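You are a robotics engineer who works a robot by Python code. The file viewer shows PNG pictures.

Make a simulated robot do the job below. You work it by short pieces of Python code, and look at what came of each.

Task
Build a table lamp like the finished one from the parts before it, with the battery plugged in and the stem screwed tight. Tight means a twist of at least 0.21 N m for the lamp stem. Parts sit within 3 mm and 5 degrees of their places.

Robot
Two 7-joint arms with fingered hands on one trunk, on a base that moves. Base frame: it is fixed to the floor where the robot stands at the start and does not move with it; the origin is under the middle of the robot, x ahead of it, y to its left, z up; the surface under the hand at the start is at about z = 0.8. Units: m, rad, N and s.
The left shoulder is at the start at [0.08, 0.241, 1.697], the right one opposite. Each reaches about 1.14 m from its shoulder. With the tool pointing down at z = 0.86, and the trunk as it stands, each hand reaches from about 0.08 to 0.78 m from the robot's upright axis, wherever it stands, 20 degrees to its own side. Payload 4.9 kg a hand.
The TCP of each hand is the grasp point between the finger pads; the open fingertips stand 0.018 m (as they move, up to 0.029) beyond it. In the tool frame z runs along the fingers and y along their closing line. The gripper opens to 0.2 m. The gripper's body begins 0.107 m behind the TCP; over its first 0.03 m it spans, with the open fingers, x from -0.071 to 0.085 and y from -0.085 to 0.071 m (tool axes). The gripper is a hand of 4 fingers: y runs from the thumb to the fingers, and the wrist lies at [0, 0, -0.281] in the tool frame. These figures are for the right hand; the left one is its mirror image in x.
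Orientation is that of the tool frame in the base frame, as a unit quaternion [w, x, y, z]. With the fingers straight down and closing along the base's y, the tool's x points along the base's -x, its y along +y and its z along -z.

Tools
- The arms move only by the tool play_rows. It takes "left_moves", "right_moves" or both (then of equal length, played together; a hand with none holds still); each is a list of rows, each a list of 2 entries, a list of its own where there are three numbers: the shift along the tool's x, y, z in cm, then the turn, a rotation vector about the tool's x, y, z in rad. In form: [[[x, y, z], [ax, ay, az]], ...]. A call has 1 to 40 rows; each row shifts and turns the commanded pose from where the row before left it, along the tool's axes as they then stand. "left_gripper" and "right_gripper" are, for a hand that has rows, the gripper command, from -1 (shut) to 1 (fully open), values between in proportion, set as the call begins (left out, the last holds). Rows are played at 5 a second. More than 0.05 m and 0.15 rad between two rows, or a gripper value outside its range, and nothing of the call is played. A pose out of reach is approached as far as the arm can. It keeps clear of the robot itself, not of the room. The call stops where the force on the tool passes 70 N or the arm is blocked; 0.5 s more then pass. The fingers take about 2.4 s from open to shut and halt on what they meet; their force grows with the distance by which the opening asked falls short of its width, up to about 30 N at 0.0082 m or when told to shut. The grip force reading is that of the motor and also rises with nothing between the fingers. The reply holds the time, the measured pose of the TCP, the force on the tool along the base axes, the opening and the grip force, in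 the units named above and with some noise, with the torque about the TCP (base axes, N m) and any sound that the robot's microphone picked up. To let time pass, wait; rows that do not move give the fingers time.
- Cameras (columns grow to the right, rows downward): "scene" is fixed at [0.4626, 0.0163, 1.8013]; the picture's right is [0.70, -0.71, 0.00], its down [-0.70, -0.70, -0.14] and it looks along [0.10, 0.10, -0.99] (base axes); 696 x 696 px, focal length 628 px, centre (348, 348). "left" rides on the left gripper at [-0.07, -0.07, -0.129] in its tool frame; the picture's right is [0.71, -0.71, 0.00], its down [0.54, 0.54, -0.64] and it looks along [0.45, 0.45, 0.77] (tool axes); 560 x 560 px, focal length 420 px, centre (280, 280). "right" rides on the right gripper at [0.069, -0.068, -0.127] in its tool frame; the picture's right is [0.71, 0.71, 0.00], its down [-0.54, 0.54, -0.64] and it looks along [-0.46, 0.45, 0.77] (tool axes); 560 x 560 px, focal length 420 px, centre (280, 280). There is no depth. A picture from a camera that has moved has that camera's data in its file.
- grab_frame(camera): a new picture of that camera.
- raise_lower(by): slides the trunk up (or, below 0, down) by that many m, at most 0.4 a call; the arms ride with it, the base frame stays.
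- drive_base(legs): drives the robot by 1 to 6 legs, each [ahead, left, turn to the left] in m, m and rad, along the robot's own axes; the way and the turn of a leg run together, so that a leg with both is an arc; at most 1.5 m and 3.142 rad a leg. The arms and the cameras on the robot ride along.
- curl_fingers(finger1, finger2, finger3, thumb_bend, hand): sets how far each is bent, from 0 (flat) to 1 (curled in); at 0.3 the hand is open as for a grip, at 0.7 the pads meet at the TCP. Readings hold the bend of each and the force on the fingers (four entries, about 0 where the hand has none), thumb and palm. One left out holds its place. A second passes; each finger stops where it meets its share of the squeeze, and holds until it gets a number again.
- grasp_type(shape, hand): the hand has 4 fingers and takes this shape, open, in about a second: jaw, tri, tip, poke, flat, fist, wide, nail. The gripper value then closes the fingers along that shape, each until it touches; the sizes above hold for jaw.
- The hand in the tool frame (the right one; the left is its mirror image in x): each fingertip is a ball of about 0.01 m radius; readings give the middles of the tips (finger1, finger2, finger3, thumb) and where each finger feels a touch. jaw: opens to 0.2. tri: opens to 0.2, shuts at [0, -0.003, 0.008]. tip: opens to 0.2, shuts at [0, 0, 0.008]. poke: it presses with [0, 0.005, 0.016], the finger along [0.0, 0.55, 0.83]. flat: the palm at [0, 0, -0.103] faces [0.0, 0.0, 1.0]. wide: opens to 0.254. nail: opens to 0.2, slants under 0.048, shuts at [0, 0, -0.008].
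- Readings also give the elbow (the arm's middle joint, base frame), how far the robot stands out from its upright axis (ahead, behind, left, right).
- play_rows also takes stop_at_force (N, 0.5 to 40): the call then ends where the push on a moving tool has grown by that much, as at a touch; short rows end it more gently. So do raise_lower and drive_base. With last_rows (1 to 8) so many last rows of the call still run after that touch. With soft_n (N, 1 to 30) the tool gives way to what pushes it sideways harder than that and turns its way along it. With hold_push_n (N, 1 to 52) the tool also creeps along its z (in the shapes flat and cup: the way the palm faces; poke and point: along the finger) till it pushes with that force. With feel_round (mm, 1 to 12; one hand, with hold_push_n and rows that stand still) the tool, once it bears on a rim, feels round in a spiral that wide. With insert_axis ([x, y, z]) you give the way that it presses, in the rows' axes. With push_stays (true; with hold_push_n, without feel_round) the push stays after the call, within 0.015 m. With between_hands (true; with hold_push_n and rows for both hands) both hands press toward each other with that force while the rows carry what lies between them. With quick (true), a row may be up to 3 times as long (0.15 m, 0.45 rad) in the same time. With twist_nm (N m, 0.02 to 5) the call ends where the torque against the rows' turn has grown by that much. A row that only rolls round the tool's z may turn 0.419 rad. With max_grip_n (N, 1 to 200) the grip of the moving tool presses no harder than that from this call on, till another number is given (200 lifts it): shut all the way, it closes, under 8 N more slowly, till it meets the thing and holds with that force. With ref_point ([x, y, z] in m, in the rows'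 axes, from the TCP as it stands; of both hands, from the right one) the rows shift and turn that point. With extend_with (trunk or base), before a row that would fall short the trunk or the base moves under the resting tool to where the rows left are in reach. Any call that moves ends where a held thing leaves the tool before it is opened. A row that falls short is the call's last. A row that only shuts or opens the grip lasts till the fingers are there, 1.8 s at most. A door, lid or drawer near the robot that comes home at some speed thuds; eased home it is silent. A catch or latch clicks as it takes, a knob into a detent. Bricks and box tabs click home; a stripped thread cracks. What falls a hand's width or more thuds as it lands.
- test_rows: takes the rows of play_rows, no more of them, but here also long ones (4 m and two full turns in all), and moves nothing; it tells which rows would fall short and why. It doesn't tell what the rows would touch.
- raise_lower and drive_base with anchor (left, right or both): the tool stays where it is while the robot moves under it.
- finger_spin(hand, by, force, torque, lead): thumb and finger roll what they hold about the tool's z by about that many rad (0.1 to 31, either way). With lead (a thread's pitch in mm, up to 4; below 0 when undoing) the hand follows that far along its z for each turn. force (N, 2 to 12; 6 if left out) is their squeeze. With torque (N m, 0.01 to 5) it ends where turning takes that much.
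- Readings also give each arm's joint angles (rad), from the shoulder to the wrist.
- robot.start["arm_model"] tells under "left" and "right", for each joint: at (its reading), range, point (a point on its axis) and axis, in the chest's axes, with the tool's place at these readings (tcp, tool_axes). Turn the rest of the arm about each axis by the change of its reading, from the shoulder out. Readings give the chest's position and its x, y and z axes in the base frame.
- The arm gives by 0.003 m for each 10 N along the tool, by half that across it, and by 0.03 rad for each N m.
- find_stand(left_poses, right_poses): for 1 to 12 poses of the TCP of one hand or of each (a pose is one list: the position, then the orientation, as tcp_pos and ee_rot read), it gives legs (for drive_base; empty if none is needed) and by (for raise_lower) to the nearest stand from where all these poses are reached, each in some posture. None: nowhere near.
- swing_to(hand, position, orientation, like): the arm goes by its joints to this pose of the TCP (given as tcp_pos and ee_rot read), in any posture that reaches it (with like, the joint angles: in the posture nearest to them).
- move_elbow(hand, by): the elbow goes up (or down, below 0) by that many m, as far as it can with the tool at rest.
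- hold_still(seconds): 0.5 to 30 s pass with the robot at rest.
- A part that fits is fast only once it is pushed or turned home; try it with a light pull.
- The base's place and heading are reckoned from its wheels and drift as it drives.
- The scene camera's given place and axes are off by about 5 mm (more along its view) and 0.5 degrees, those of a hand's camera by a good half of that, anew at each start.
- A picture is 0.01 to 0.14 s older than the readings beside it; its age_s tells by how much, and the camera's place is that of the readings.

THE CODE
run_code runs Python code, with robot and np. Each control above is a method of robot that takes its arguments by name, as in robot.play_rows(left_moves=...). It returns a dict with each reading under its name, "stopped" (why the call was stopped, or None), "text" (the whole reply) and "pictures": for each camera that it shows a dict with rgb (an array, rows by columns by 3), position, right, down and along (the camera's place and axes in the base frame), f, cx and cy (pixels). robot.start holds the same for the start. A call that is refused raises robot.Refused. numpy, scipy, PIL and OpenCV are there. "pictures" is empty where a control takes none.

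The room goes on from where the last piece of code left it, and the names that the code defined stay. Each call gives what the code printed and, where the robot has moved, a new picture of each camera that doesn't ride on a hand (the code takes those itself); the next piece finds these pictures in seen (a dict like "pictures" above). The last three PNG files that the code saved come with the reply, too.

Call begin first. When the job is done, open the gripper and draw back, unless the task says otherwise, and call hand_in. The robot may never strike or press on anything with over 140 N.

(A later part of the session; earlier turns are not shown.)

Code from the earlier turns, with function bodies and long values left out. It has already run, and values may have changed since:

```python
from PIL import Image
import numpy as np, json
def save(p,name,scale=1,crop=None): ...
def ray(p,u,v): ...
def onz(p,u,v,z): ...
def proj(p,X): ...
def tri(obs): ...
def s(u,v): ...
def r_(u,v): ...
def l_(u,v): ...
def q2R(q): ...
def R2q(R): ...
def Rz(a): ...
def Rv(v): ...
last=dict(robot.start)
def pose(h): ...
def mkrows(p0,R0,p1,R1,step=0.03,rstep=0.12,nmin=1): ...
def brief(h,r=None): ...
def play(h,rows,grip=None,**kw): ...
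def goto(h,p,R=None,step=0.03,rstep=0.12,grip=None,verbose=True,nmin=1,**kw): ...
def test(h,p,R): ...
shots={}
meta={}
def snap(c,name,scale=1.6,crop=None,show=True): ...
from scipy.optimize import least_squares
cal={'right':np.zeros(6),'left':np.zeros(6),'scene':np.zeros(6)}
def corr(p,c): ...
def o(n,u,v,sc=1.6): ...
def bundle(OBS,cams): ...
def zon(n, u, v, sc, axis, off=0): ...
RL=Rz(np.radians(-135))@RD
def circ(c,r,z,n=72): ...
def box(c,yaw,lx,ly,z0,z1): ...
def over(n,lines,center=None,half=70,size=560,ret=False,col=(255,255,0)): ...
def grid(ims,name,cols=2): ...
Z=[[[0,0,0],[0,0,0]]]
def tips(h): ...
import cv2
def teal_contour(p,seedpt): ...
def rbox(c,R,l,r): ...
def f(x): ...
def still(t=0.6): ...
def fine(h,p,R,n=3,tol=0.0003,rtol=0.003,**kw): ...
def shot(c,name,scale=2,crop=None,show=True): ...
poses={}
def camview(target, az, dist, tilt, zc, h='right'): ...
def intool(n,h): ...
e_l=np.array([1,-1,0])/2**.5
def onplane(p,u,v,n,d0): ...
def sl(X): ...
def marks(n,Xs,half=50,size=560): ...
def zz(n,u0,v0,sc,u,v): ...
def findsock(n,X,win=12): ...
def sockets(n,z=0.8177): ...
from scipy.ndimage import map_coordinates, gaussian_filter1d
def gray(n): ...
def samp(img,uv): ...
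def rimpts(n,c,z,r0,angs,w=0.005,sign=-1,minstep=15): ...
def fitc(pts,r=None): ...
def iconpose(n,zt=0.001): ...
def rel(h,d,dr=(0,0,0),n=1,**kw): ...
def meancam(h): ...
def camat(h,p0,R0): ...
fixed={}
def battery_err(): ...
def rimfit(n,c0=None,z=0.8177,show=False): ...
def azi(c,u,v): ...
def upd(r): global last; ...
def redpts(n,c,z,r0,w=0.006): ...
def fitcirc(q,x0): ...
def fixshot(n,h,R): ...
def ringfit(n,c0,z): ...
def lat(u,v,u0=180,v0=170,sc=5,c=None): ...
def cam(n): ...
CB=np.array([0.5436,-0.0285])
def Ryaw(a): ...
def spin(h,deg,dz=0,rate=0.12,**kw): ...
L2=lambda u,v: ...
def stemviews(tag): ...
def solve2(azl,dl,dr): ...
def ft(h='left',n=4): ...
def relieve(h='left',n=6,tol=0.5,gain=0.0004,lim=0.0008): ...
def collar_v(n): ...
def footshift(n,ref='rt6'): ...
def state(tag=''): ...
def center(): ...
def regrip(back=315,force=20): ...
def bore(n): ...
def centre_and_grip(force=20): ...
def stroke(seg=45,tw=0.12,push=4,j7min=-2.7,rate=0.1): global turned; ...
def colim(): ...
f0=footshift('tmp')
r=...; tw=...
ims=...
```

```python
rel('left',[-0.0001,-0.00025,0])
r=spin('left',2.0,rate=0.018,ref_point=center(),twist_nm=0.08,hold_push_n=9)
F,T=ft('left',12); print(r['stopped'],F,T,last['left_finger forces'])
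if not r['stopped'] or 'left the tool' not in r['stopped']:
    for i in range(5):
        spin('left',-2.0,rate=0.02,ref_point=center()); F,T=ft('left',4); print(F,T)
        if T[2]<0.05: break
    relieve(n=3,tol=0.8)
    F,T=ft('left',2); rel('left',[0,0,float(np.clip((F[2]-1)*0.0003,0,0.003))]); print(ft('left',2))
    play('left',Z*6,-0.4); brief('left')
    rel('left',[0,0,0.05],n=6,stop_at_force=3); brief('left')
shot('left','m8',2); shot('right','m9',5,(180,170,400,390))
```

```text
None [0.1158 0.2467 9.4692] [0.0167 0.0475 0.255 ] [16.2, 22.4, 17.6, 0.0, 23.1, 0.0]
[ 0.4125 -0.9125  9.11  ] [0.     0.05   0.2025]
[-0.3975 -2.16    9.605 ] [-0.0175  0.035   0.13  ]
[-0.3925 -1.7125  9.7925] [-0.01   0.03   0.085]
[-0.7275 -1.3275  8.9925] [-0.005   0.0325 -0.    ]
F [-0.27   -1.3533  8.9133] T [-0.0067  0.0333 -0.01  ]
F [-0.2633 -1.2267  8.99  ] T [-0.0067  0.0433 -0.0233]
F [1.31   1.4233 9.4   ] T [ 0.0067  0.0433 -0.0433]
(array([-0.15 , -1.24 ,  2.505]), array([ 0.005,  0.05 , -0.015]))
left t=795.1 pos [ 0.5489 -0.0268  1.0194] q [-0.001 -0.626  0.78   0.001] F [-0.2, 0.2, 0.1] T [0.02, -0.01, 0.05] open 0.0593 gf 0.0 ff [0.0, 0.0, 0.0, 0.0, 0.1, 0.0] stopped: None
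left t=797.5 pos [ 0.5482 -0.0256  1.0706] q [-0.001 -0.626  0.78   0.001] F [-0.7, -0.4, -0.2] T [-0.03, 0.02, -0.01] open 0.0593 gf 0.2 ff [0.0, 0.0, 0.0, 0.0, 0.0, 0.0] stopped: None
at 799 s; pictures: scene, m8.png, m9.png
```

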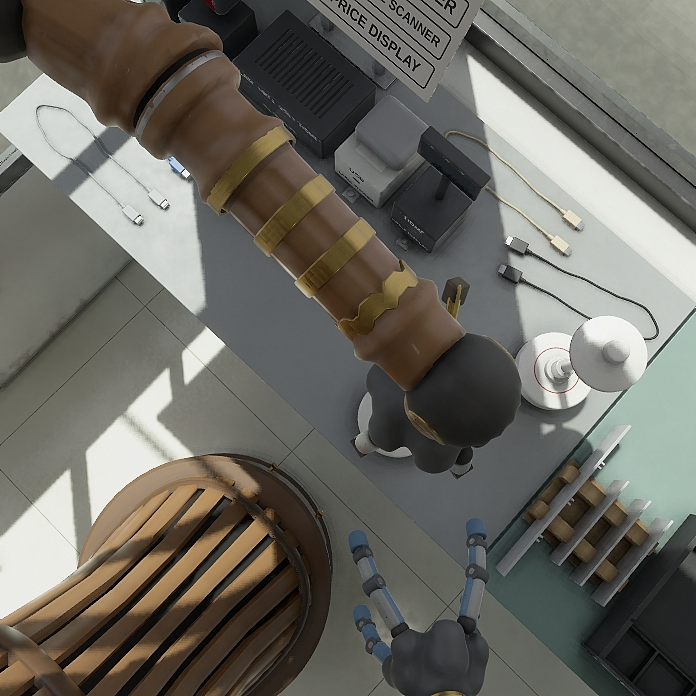

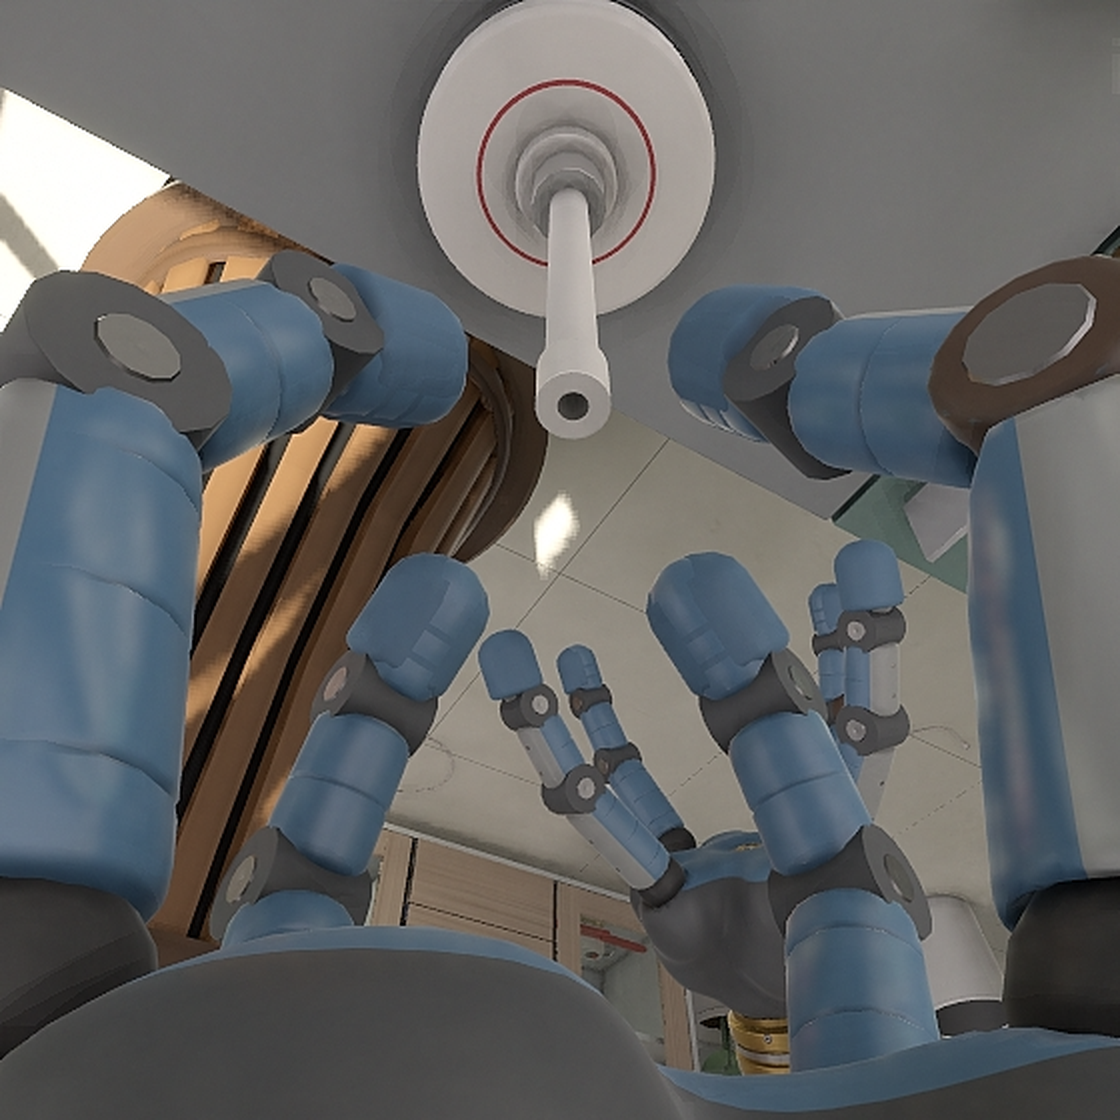

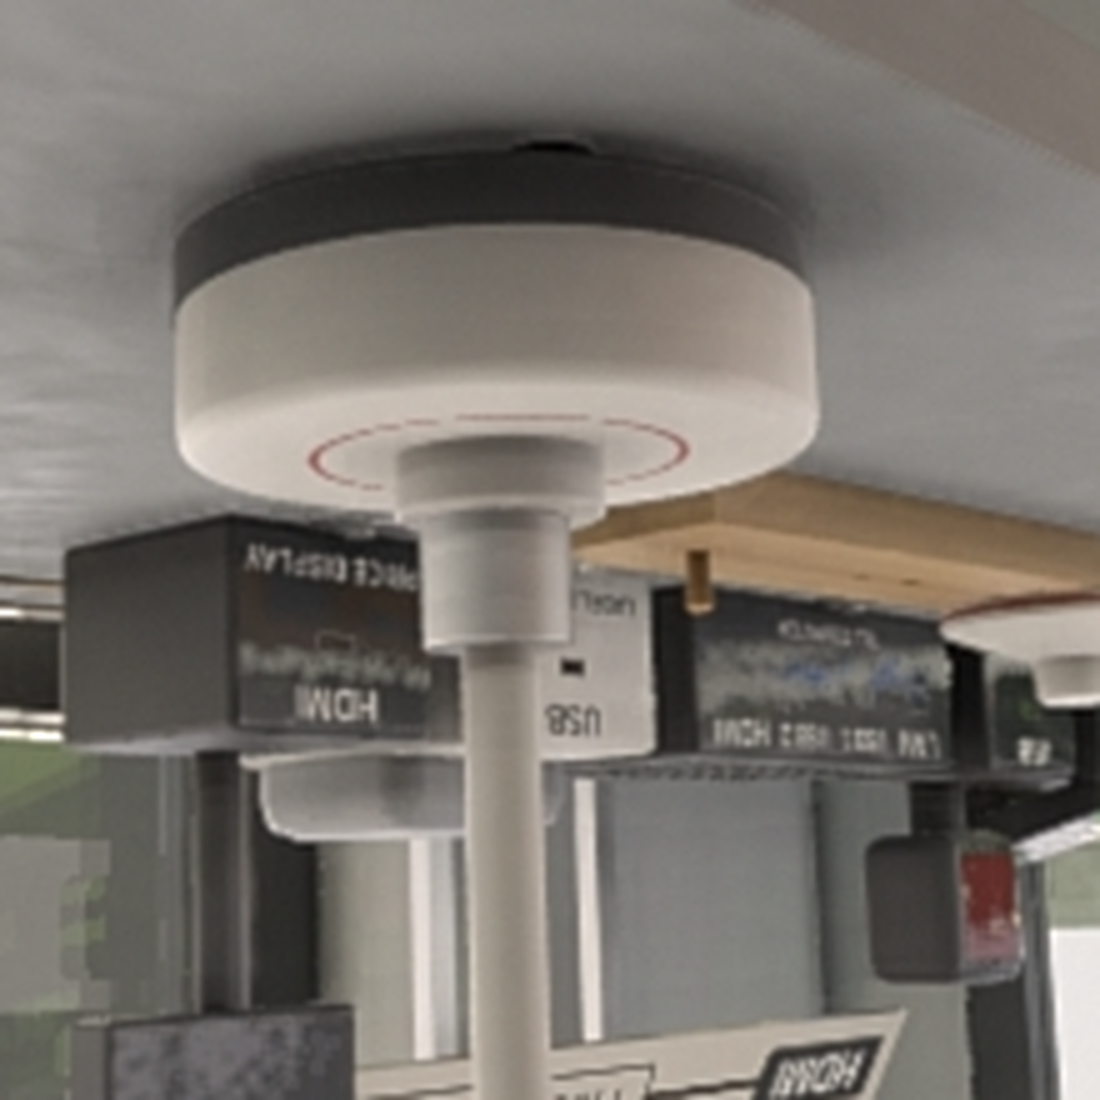

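```python
def rect(n,c,z,half=0.018,N=540):
    p=corr(shots[n],cal['left']); xs=np.linspace(-half,half,N); X,Y=np.meshgrid(xs,-xs)
    W=np.stack([c[0]+X,c[1]+Y,np.full_like(X,z)],-1); uv=proj(p,W)
    a=np.asarray(shots[n]['rgb']).astype(np.float32).mean(2)
    return map_coordinates(a,[uv[...,1]-.5,uv[...,0]-.5],order=3)
def collar_phase(n):
    p=corr(shots[n],cal['left']); 
    fixed.pop(n,None); c=ringfit(n,CB+[0.003,0.002],0.8414)[0]; z=c[2]+0.036
    a=np.asarray(shots[n]['rgb']).astype(np.float32).mean(2)
    az=np.arctan2(-p['along'][1],-p['along'][0]); angs=az+np.radians(np.arange(-105,105,1.5)); rs=np.linspace(0.0105,0.0165,121); pts=[]
    for t in angs:
        W=np.stack([c[0]+rs*np.cos(t),c[1]+rs*np.sin(t),np.full_like(rs,z)],1); uv=proj(p,W)
        pr=map_coordinates(a,[uv[:,1]-.5,uv[:,0]-.5],order=3); pts.append(W[np.argmax(gaussian_filter1d(pr,6,order=1)),:2])
    pts=np.array(pts); best=[]
    for N in (12,14,16):
      for ph0 in np.radians(np.arange(0,360/N,6)):
        def f(x):
            d=pts-x[:2]; t=(np.arctan2(d[:,1],d[:,0])-x[3])%(2*np.pi/N)-np.pi/N
            return np.linalg.norm(d,axis=1)*np.cos(t)-x[2]
        s_=least_squares(f,np.r_[c[:2],0.0133,ph0],loss='cauchy',f_scale=0.0001,x_scale=[1e-3,1e-3,1e-3,0.1]); best.append((s_.cost,N,np.degrees(s_.x[3])%(360/N),s_.x[2]))
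    best.sort(); im=rect(n,c,z); return best[0],Image.fromarray(np.clip((im-70)*2.2,0,255).astype(np.uint8)).convert('RGB').resize((400,400))
def foot_ang(n):
    g=gray(n); sub=g[195:201,265:305]; w=np.clip(np.sort(sub.ravel())[40]-sub,0,None).sum(0); u=265.5+(w@np.arange(40))/w.sum()
    row=g[246:252].mean(0); d=gaussian_filter1d(row,0.8,order=1); l=205+np.argmax(d[205:230]); rr=335+np.argmin(d[335:355])
    return np.degrees(np.arcsin((u-(l+rr+1)/2)/60))
ims=[]
for l,rn in [('lt12','rt12'),('m4','m5'),('m7','m6'),('m8','m9')]:
    b,im=collar_phase(l); ims.append(im); fa=foot_ang(rn); print(l,b,'base cw %.1f'%fa,'stem rel base (ccw) %.1f'%((b[2]+fa)%(360/b[1])))
grid(ims,'g1',2)
```

```text
lt12 (np.float64(5.88615696721806e-07), 14, np.float64(5.145860618324835), np.float64(0.01348621365771721)) base cw 2.1 stem rel base (ccw) 7.2
m4 (np.float64(1.0501492331745916e-06), 14, np.float64(0.347305244519557), np.float64(0.013431033751578073)) base cw -0.1 stem rel base (ccw) 0.3
m7 (np.float64(8.305641799871544e-07), 14, np.float64(14.834516977523975), np.float64(0.013426850503562428)) base cw 11.7 stem rel base (ccw) 0.8
m8 (np.float64(1.123259114577119e-06), 14, np.float64(15.623426095445748), np.float64(0.013498751480658345)) base cw 11.2 stem rel base (ccw) 1.1
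at 799 s; pictures: g1.png
```

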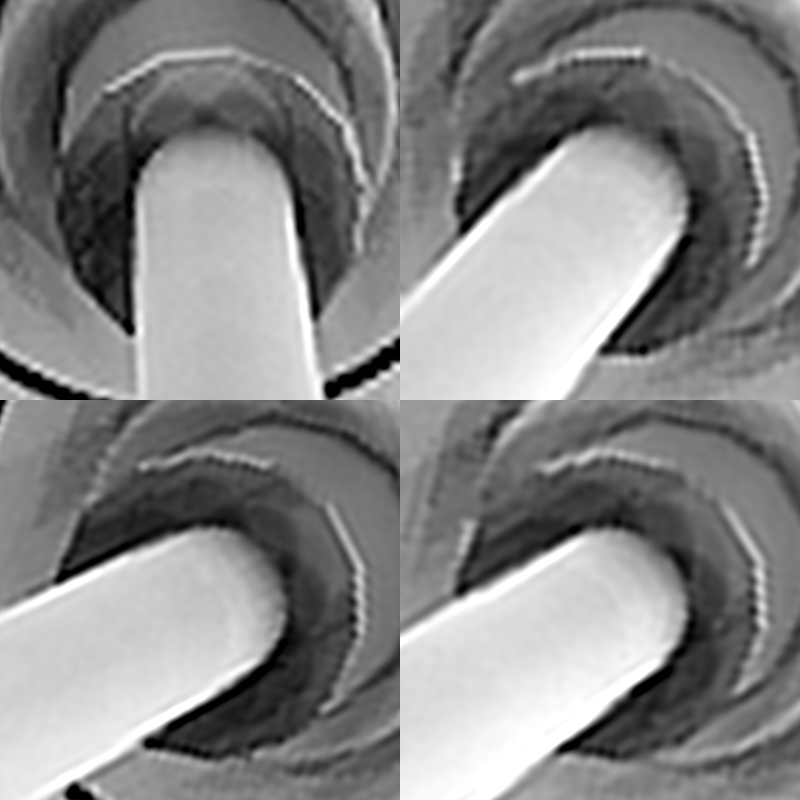

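```python
spin('left',-73.75); shot('left','n1',show=False)
spin('left',-73.75); shot('left','n2',show=False); brief('left')
rel('left',[0,0,0.03],n=2)
r=upd(robot.raise_lower(by=0.085,anchor='left')); brief('left'); brief('right')
goto('left',[0.56,0.15,1.09],RL)
goto('left',[0.60,0.41,1.0],RL)
goto('left',[0.60,0.41,0.93],RL); shot('left','h1_',1.5)
goto('left',[0.642,0.41,0.905],RL); shot('left','h2_',2); shot('right','rh0',2)
print(last['left_joint angles'],last['left_elbow'])
```

```text
left t=805.1 pos [ 0.5489 -0.0277  1.0714] q [0.001 0.924 0.383 0.   ] F [0.4, 0.1, 0.1] T [-0.03, 0.0, 0.0] open 0.0593 gf 0.1 ff [0.0, 0.0, 0.1, 0.0, 0.0, 0.1] stopped: None
left t=807.9 pos [ 0.5497 -0.0267  1.1   ] q [0.002 0.924 0.383 0.   ] F [-0.3, -0.6, 0.5] T [-0.02, -0.03, 0.0] open 0.0593 gf 0.1 ff [0.1, 0.1, 0.0, 0.1, 0.0, 0.1] stopped: None
right t=807.9 pos [ 0.405  -0.1963  0.9746] q [ 0.224 -0.037  0.938  0.263] F [-0.5, -0.1, 0.8] T [-0.03, 0.01, -0.01] open 0.1999 gf 0.1 ff [0.0, 0.1, 0.0, 0.0, 0.1, 0.0] stopped: None
left t=809.7 pos [0.5577 0.1501 1.0895] q [-0.002  0.924  0.382  0.003] F [-0.5, -0.3, 0.5] T [-0.02, 0.01, -0.01] open 0.0593 gf 0.2 ff [0.0, 0.1, 0.1, 0.1, 0.0, 0.0] stopped: None
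left t=812.8 pos [0.5999 0.4086 0.9989] q [0.003 0.924 0.382 0.   ] F [0.3, 0.9, -0.1] T [-0.01, -0.01, 0.01] open 0.0593 gf 0.0 ff [0.0, 0.0, 0.0, 0.0, 0.0, 0.1] stopped: None
left t=813.8 pos [0.6003 0.4103 0.9292] q [-0.001  0.924  0.381 -0.004] F [0.0, -0.4, 0.2] T [-0.02, 0.0, -0.02] open 0.0593 gf 0.2 ff [0.1, 0.1, 0.0, 0.0, 0.1, 0.1] stopped: None
left t=815.4 pos [0.6405 0.4118 0.9068] q [-0.003  0.923  0.385  0.001] F [-0.3, -0.6, -0.4] T [-0.02, 0.0, -0.02] open 0.0594 gf 0.1 ff [0.0, 0.1, 0.0, 0.1, 0.0, 0.0] stopped: None
[1.052, 1.028, -1.95, 1.314, 1.084, -1.114, -0.298] [0.3011, 0.5493, 1.386]
at 817 s; pictures: scene, h1_.png, h2_.png, rh0.png
```

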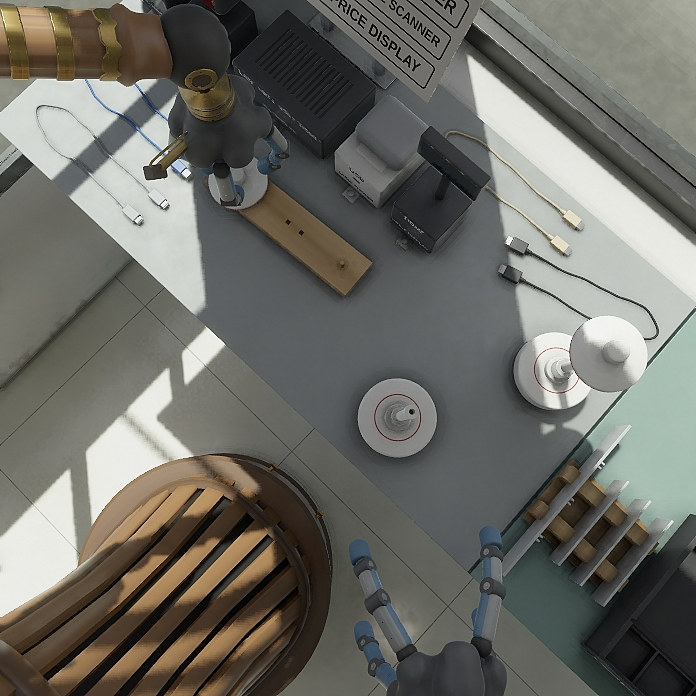

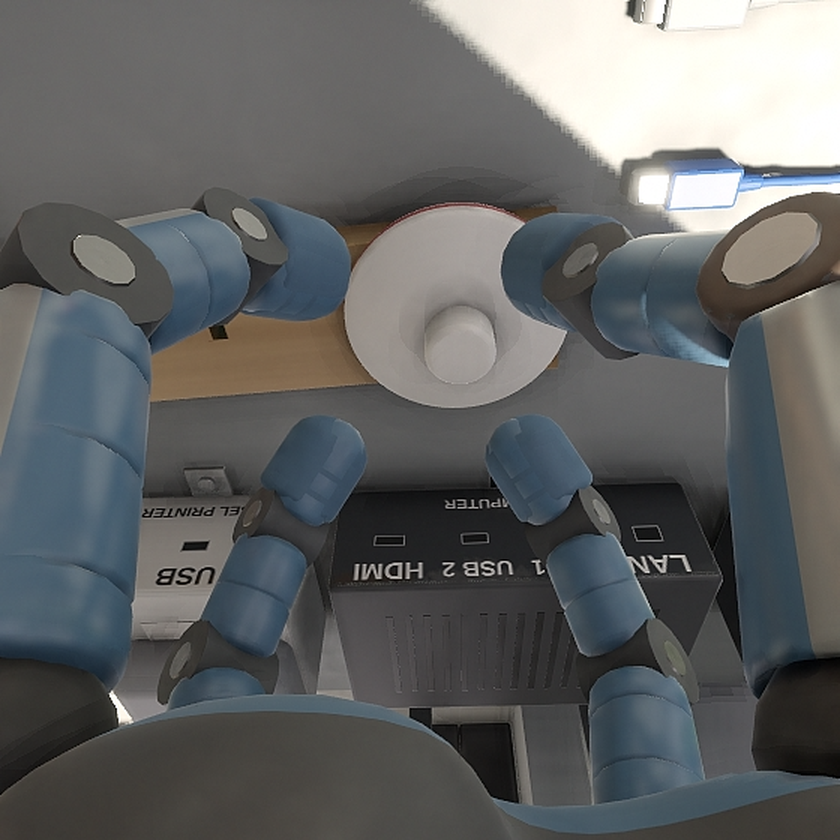

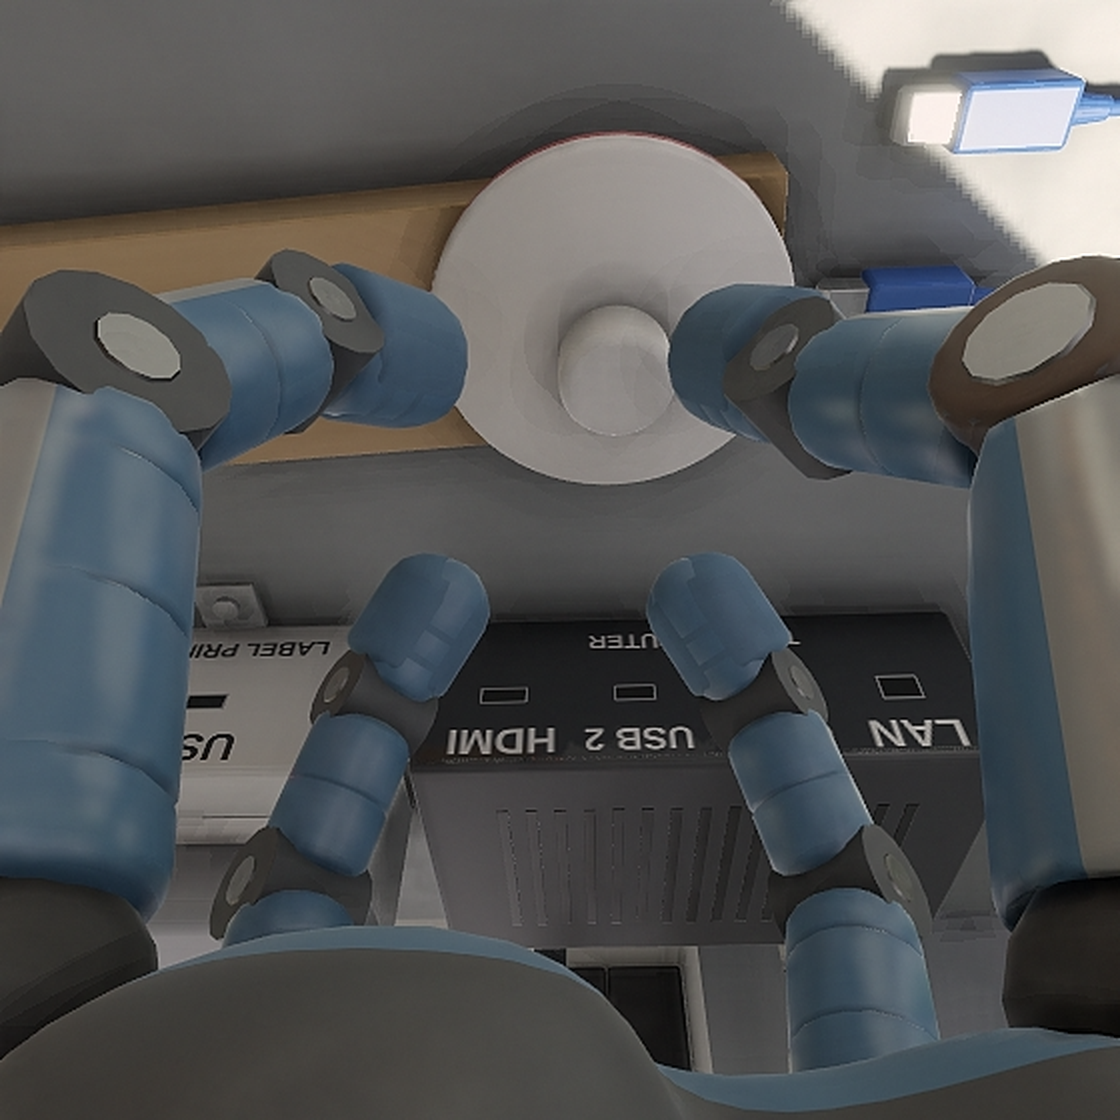

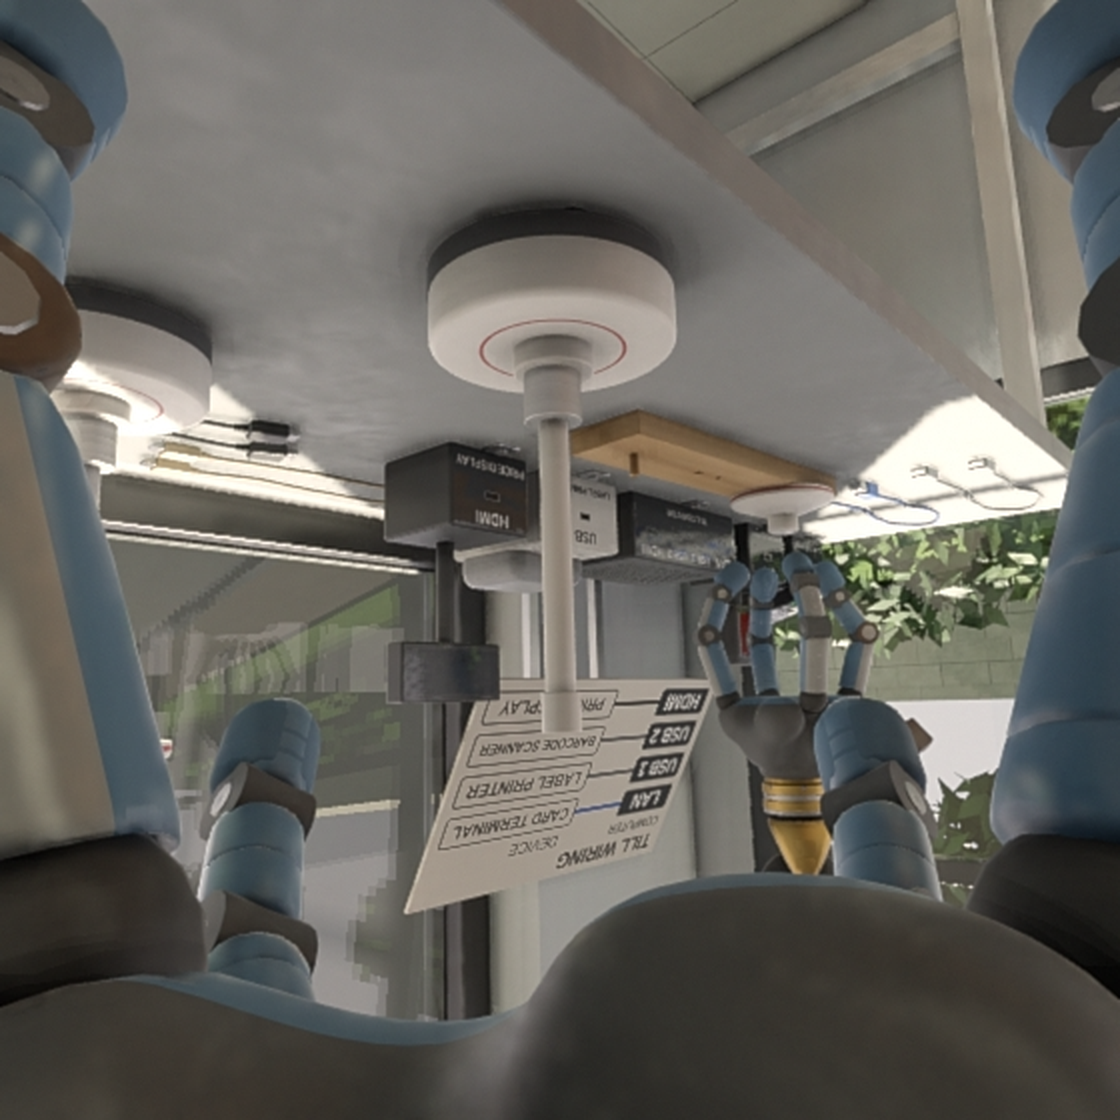

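```python
X,e=tri([o('h1_',460,354,1.5),o('h2_',617,385,2),o('l1',770,433,2),o('l2',878,566,2),o('l3',886,549,2)]); print(X,e); SH=X
lines=[circ(SH,0.014,SH[2]),circ(SH,0.014,SH[2]-0.015),circ(SH,0.0485,SH[2]-0.036),circ(SH,0.0485,SH[2]-0.029)]
grid([over(n,lines,half=h) for n,h in [('h1_',100),('h2_',110),('l3',100),('rh0',40)]],'g1')
```

```text
[0.6394 0.4248 0.8532] [[0.5, -1.5], [-1.8, -1.7], [1.5, 0.7], [0.9, 1.5], [-2.4, -0.6]]
at 817 s; pictures: g1.png
```

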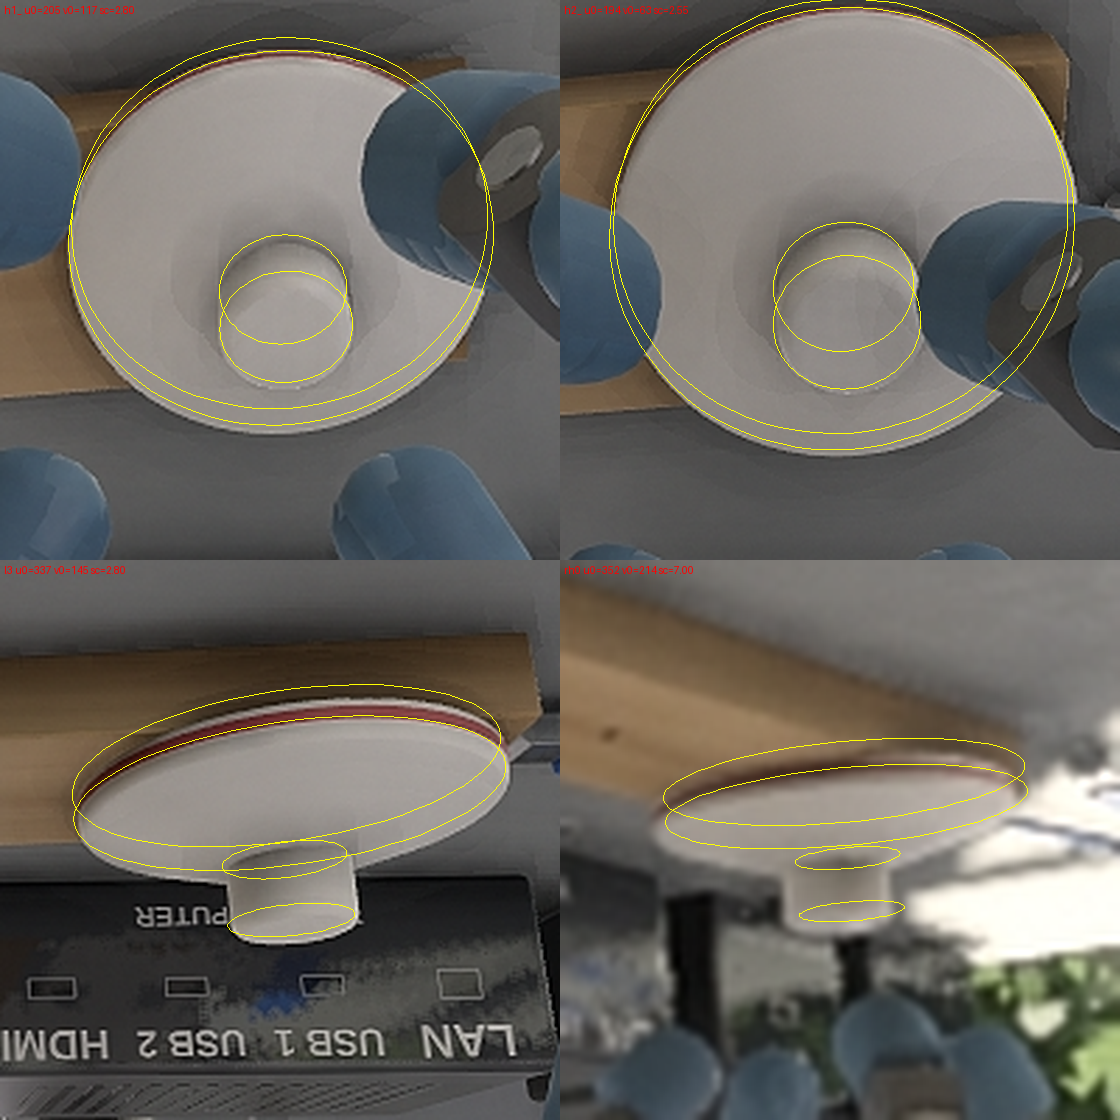

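```python
play('left',Z*3,-0.5)
goto('left',[0.640,0.425,0.885],RL,step=0.01)
r=goto('left',[0.640,0.425,0.859],RL,step=0.003,stop_at_force=2.5)
shot('left','h3_',2)
ct=camat('left',np.zeros(3),np.eye(3)); fixed['h3_']=ct
lines=[np.c_[circ([0.0007,0.0007],0.014,0)[:,:2],np.full(73,z)] for z in (0.003,0.018)]+[np.c_[circ([0.0007,0.0007],0.0485,0)[:,:2],np.full(73,0.032)]]
over('h3_',lines,half=140,size=1120).save('h3_.png')
```

```text
left t=818.7 pos [0.641  0.4237 0.8864] q [0.001 0.923 0.385 0.   ] F [0.4, -0.1, -0.5] T [0.0, 0.03, -0.02] open 0.05 gf 0.0 ff [0.0, 0.0, 0.0, 0.1, 0.0, 0.0] stopped: None
left t=821.1 pos [0.6401 0.4242 0.8592] q [0.001 0.925 0.381 0.001] F [0.8, 0.7, -0.1] T [0.02, 0.01, 0.02] open 0.05 gf 0.0 ff [0.0, 0.0, 0.0, 0.0, 0.0, 0.0] stopped: None
at 822 s; pictures: scene, h3_.png
```

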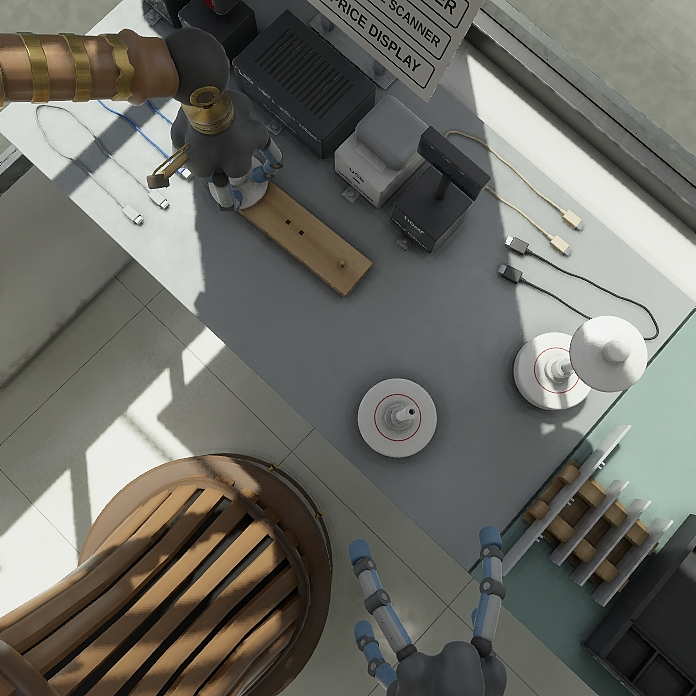

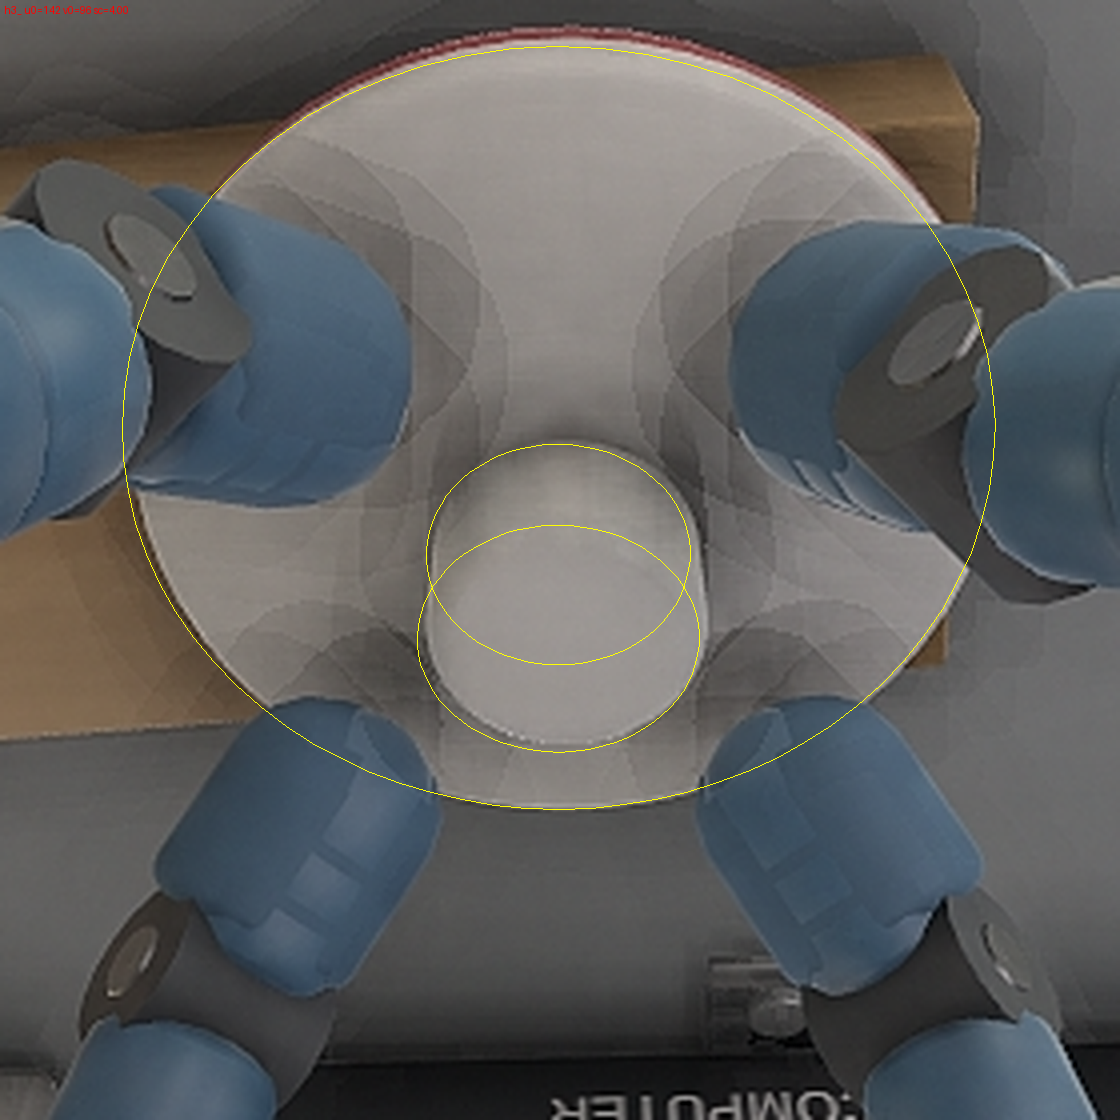

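```python
rel('left',[-0.0003,0,-0.0015],n=2,stop_at_force=2.5)
play('left',Z*8,-1,max_grip_n=6); still(); brief('left'); print(last['left_mean force'],last['left_fingertips'],last.get('left_touch'))
play('left',Z*8,-1,max_grip_n=15); still(1.5); brief('left'); print(last['left_mean force'],last['left_fingertips'],last.get('left_touch'))
shot('left','h4_',1.5)
r=play('left',[[[0,0,-0.3],[0,0,0]]]*10,stop_at_force=8); brief('left')
if not r['stopped']:
    r=play('left',[[[0,0,-1],[0,0,0]]]*4,stop_at_force=8); brief('left')
shot('left','h5_',1.5); shot('right','rh1',8,(330,220,460,350))
```

```text
left t=825.6 pos [0.6383 0.4241 0.8583] q [0.001 0.924 0.382 0.001] F [-1.9, 1.2, 2.4] T [-0.06, 0.04, 0.0] open 0.0204 gf 6.2 ff [7.1, 7.0, 6.1, 0.1, 7.2, 0.0] stopped: None
[-0.7, 0.01, 3.08] [[-0.0211, -0.0001, 0.0089], [-0.0008, 0.0217, 0.0087], [0.0223, 0.0001, 0.0094], [-0.0005, -0.0204, 0.0085]] [[-0.0161, -0.0005, 0.0122], [-0.0003, 0.0158, 0.0103], [0.0146, 0.0012, 0.011], [0.0009, -0.0125, 0.0095]]
left t=828.8 pos [0.6384 0.4242 0.8581] q [0.001 0.925 0.381 0.002] F [-1.1, -0.1, 3.0] T [0.0, -0.02, 0.02] open 0.0206 gf 15.3 ff [16.3, 14.9, 16.5, 0.0, 14.4, 0.0] stopped: None
[-0.14, 0.1, 2.64] [[-0.0205, -0.0001, 0.0081], [-0.0007, 0.0222, 0.0082], [0.0209, 0.0001, 0.008], [0.0001, -0.0205, 0.0076]] [[-0.0153, -0.0004, 0.012], [-0.0001, 0.0154, 0.0083], [0.0158, 0.001, 0.0133], [0.0021, -0.0127, 0.0085]]
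left t=831.9 pos [0.6403 0.4245 0.888 ] q [0.001 0.925 0.381 0.002] F [-0.1, -0.3, -0.5] T [0.0, 0.04, 0.02] open 0.0206 gf 14.9 ff [15.6, 14.9, 15.1, 0.0, 14.7, 0.1] stopped: None
left t=833.9 pos [0.641  0.4253 0.9287] q [0.001 0.925 0.381 0.002] F [-0.1, 0.2, -0.5] T [-0.02, 0.01, -0.02] open 0.0205 gf 14.8 ff [15.8, 14.8, 15.2, 0.0, 14.7, 0.0] stopped: None
at 835 s; pictures: scene, h4_.png, h5_.png, rh1.png
```

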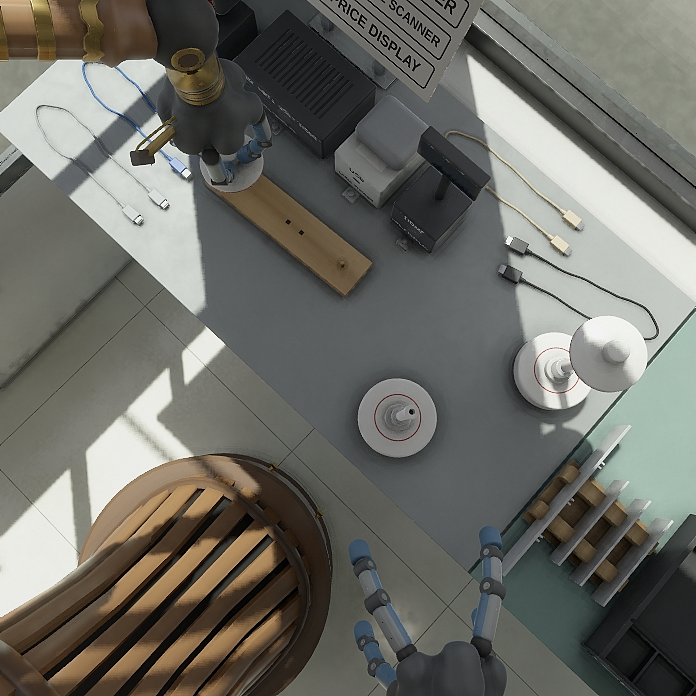

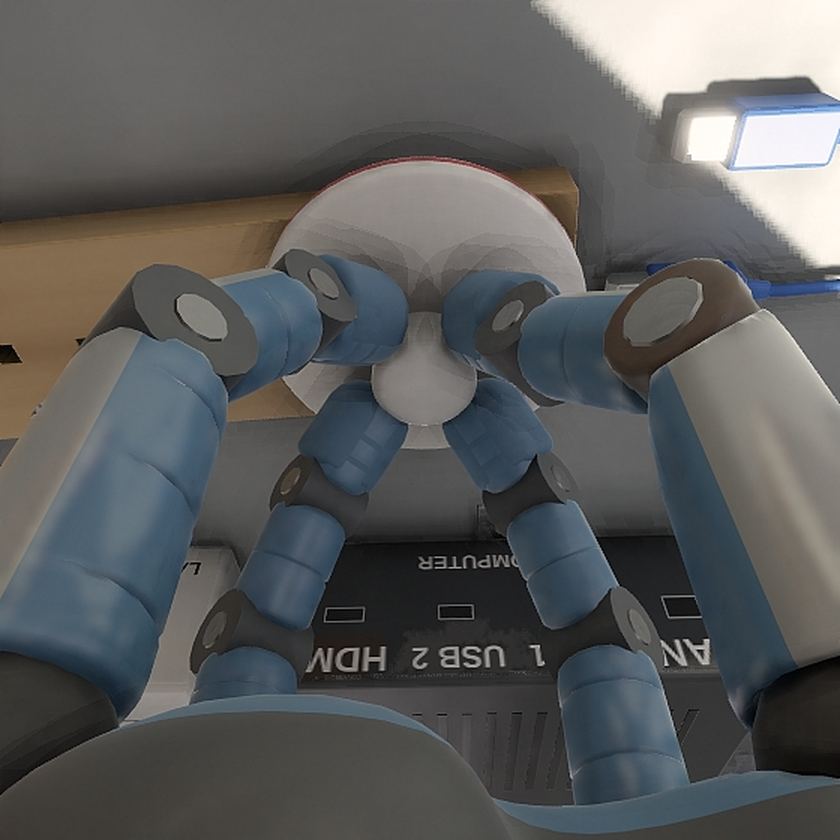

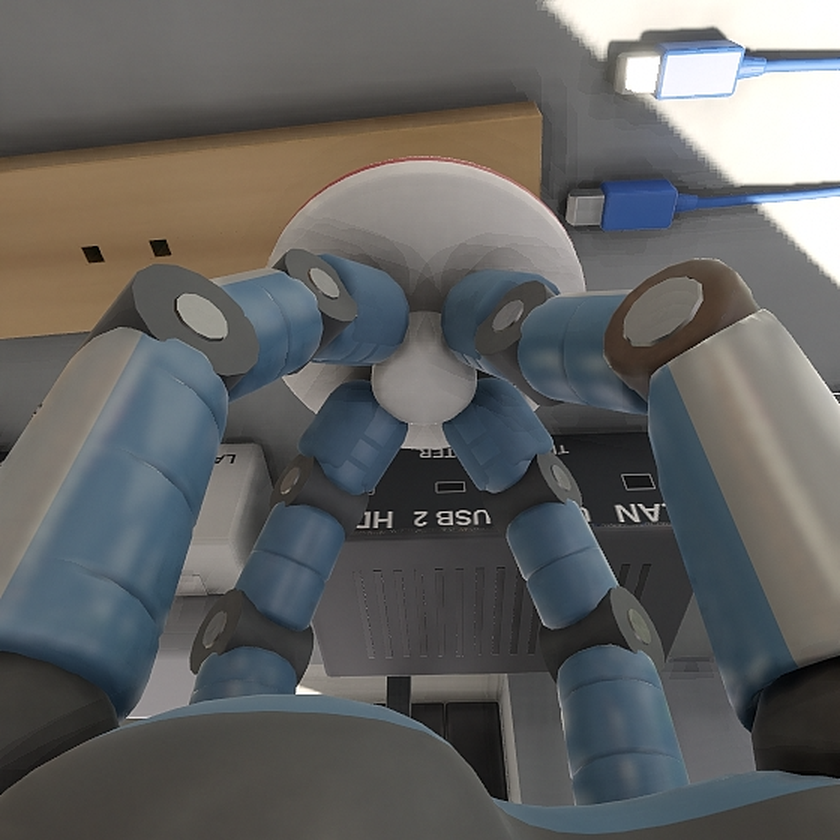

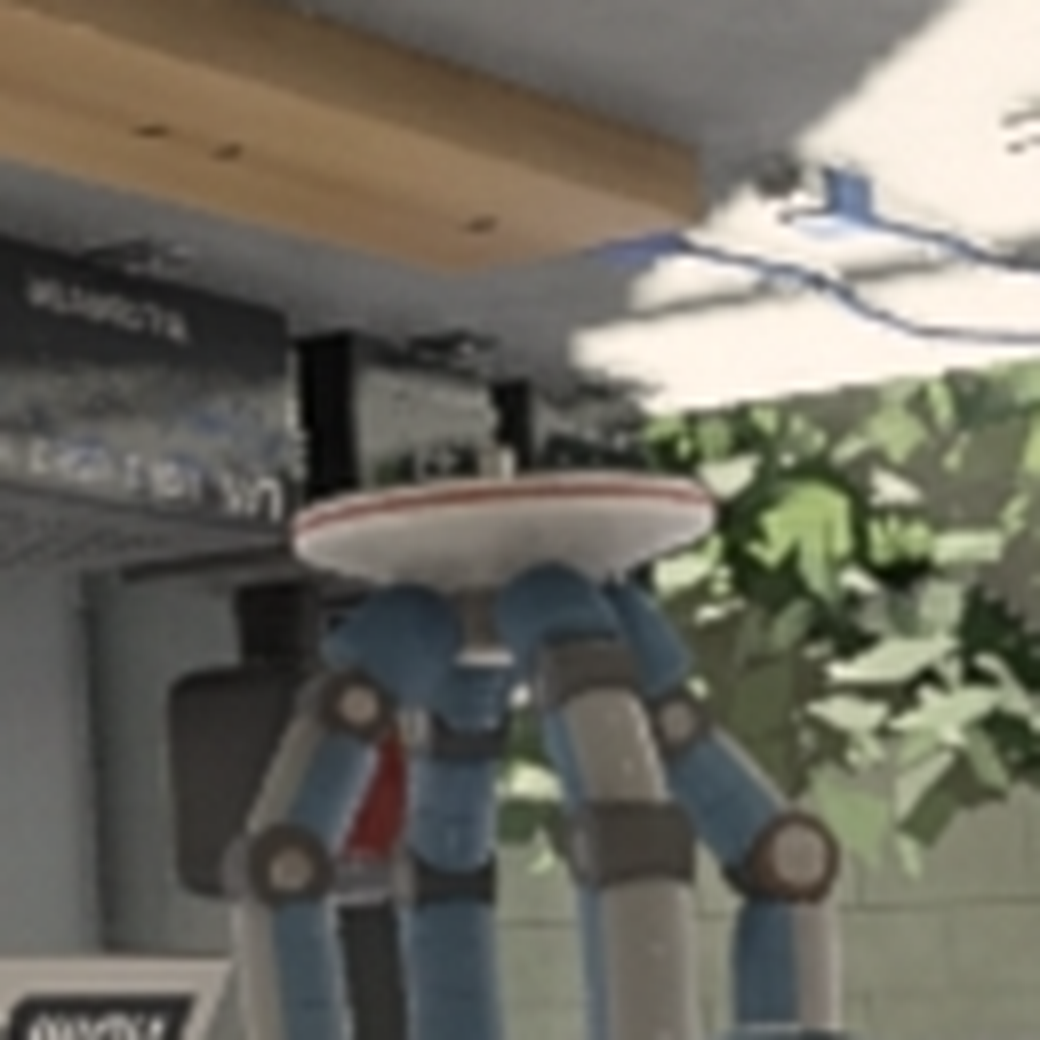

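```python
def findbore(n,X):
    p=cam(n); u,v=proj(p,X); g=gray(n); u0,v0=int(u-13),int(v-13); sub=cv2.resize(g[v0:v0+26,u0:u0+26],None,fx=8,fy=8,interpolation=cv2.INTER_CUBIC)
    m=(sub<0.68*np.percentile(sub,70)).astype(np.uint8); k,lab,st,ce=cv2.connectedComponentsWithStats(m)
    i=min([i for i in range(1,k) if st[i,4]>4000],key=lambda i:np.linalg.norm(ce[i]-104)); return np.array([u0,v0])+(ce[i]+.5)/8
for n in ['m8','n1','n2']: fixshot(n,'left',q2R(poses[n]['left_ee_rot']))
bs=[(cam(n),*findbore(n,[0.549,-0.0265,1.022])) for n in ['m8','n1','n2']]; TOP,e=tri(bs); print(TOP,e)
goto('left',[0.60,0.40,1.11],RL,step=0.02)
RH=Ryaw(-175)
goto('left',[0.56,0.10,1.11],RH,step=0.025)
goto('left',[TOP[0],TOP[1],1.10],RH,step=0.015)
shot('right','rh2',show=False); shot('left','h6_',2)
save(shots['rh2'],'g1.png',8,(215,320,350,440))
```

```text
[ 0.5494 -0.0275  1.0247] [[-1.4, -1.4], [-1.4, 0.2], [-1.3, 1.2]]
left t=837.6 pos [0.601  0.3989 1.1084] q [-0.003  0.924  0.382  0.   ] F [0.1, -0.6, -1.0] T [-0.01, 0.02, 0.01] open 0.0207 gf 14.6 ff [16.7, 14.1, 15.5, 0.1, 14.8, 0.0] stopped: None
left t=841.1 pos [0.5571 0.1014 1.1103] q [ 0.001  0.999  0.045 -0.003] F [-0.2, -0.5, -1.0] T [0.02, 0.02, 0.03] open 0.0207 gf 15.4 ff [15.7, 13.9, 15.6, 0.1, 14.4, 0.1] stopped: None
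left t=843.5 pos [ 0.5515 -0.0295  1.0998] q [0.    0.999 0.045 0.002] F [-0.4, 0.0, -1.3] T [-0.01, 0.0, 0.03] open 0.0207 gf 14.9 ff [15.0, 14.2, 16.1, 0.1, 14.3, 0.1] stopped: None
at 845 s; pictures: scene, h6_.png, g1.png
```

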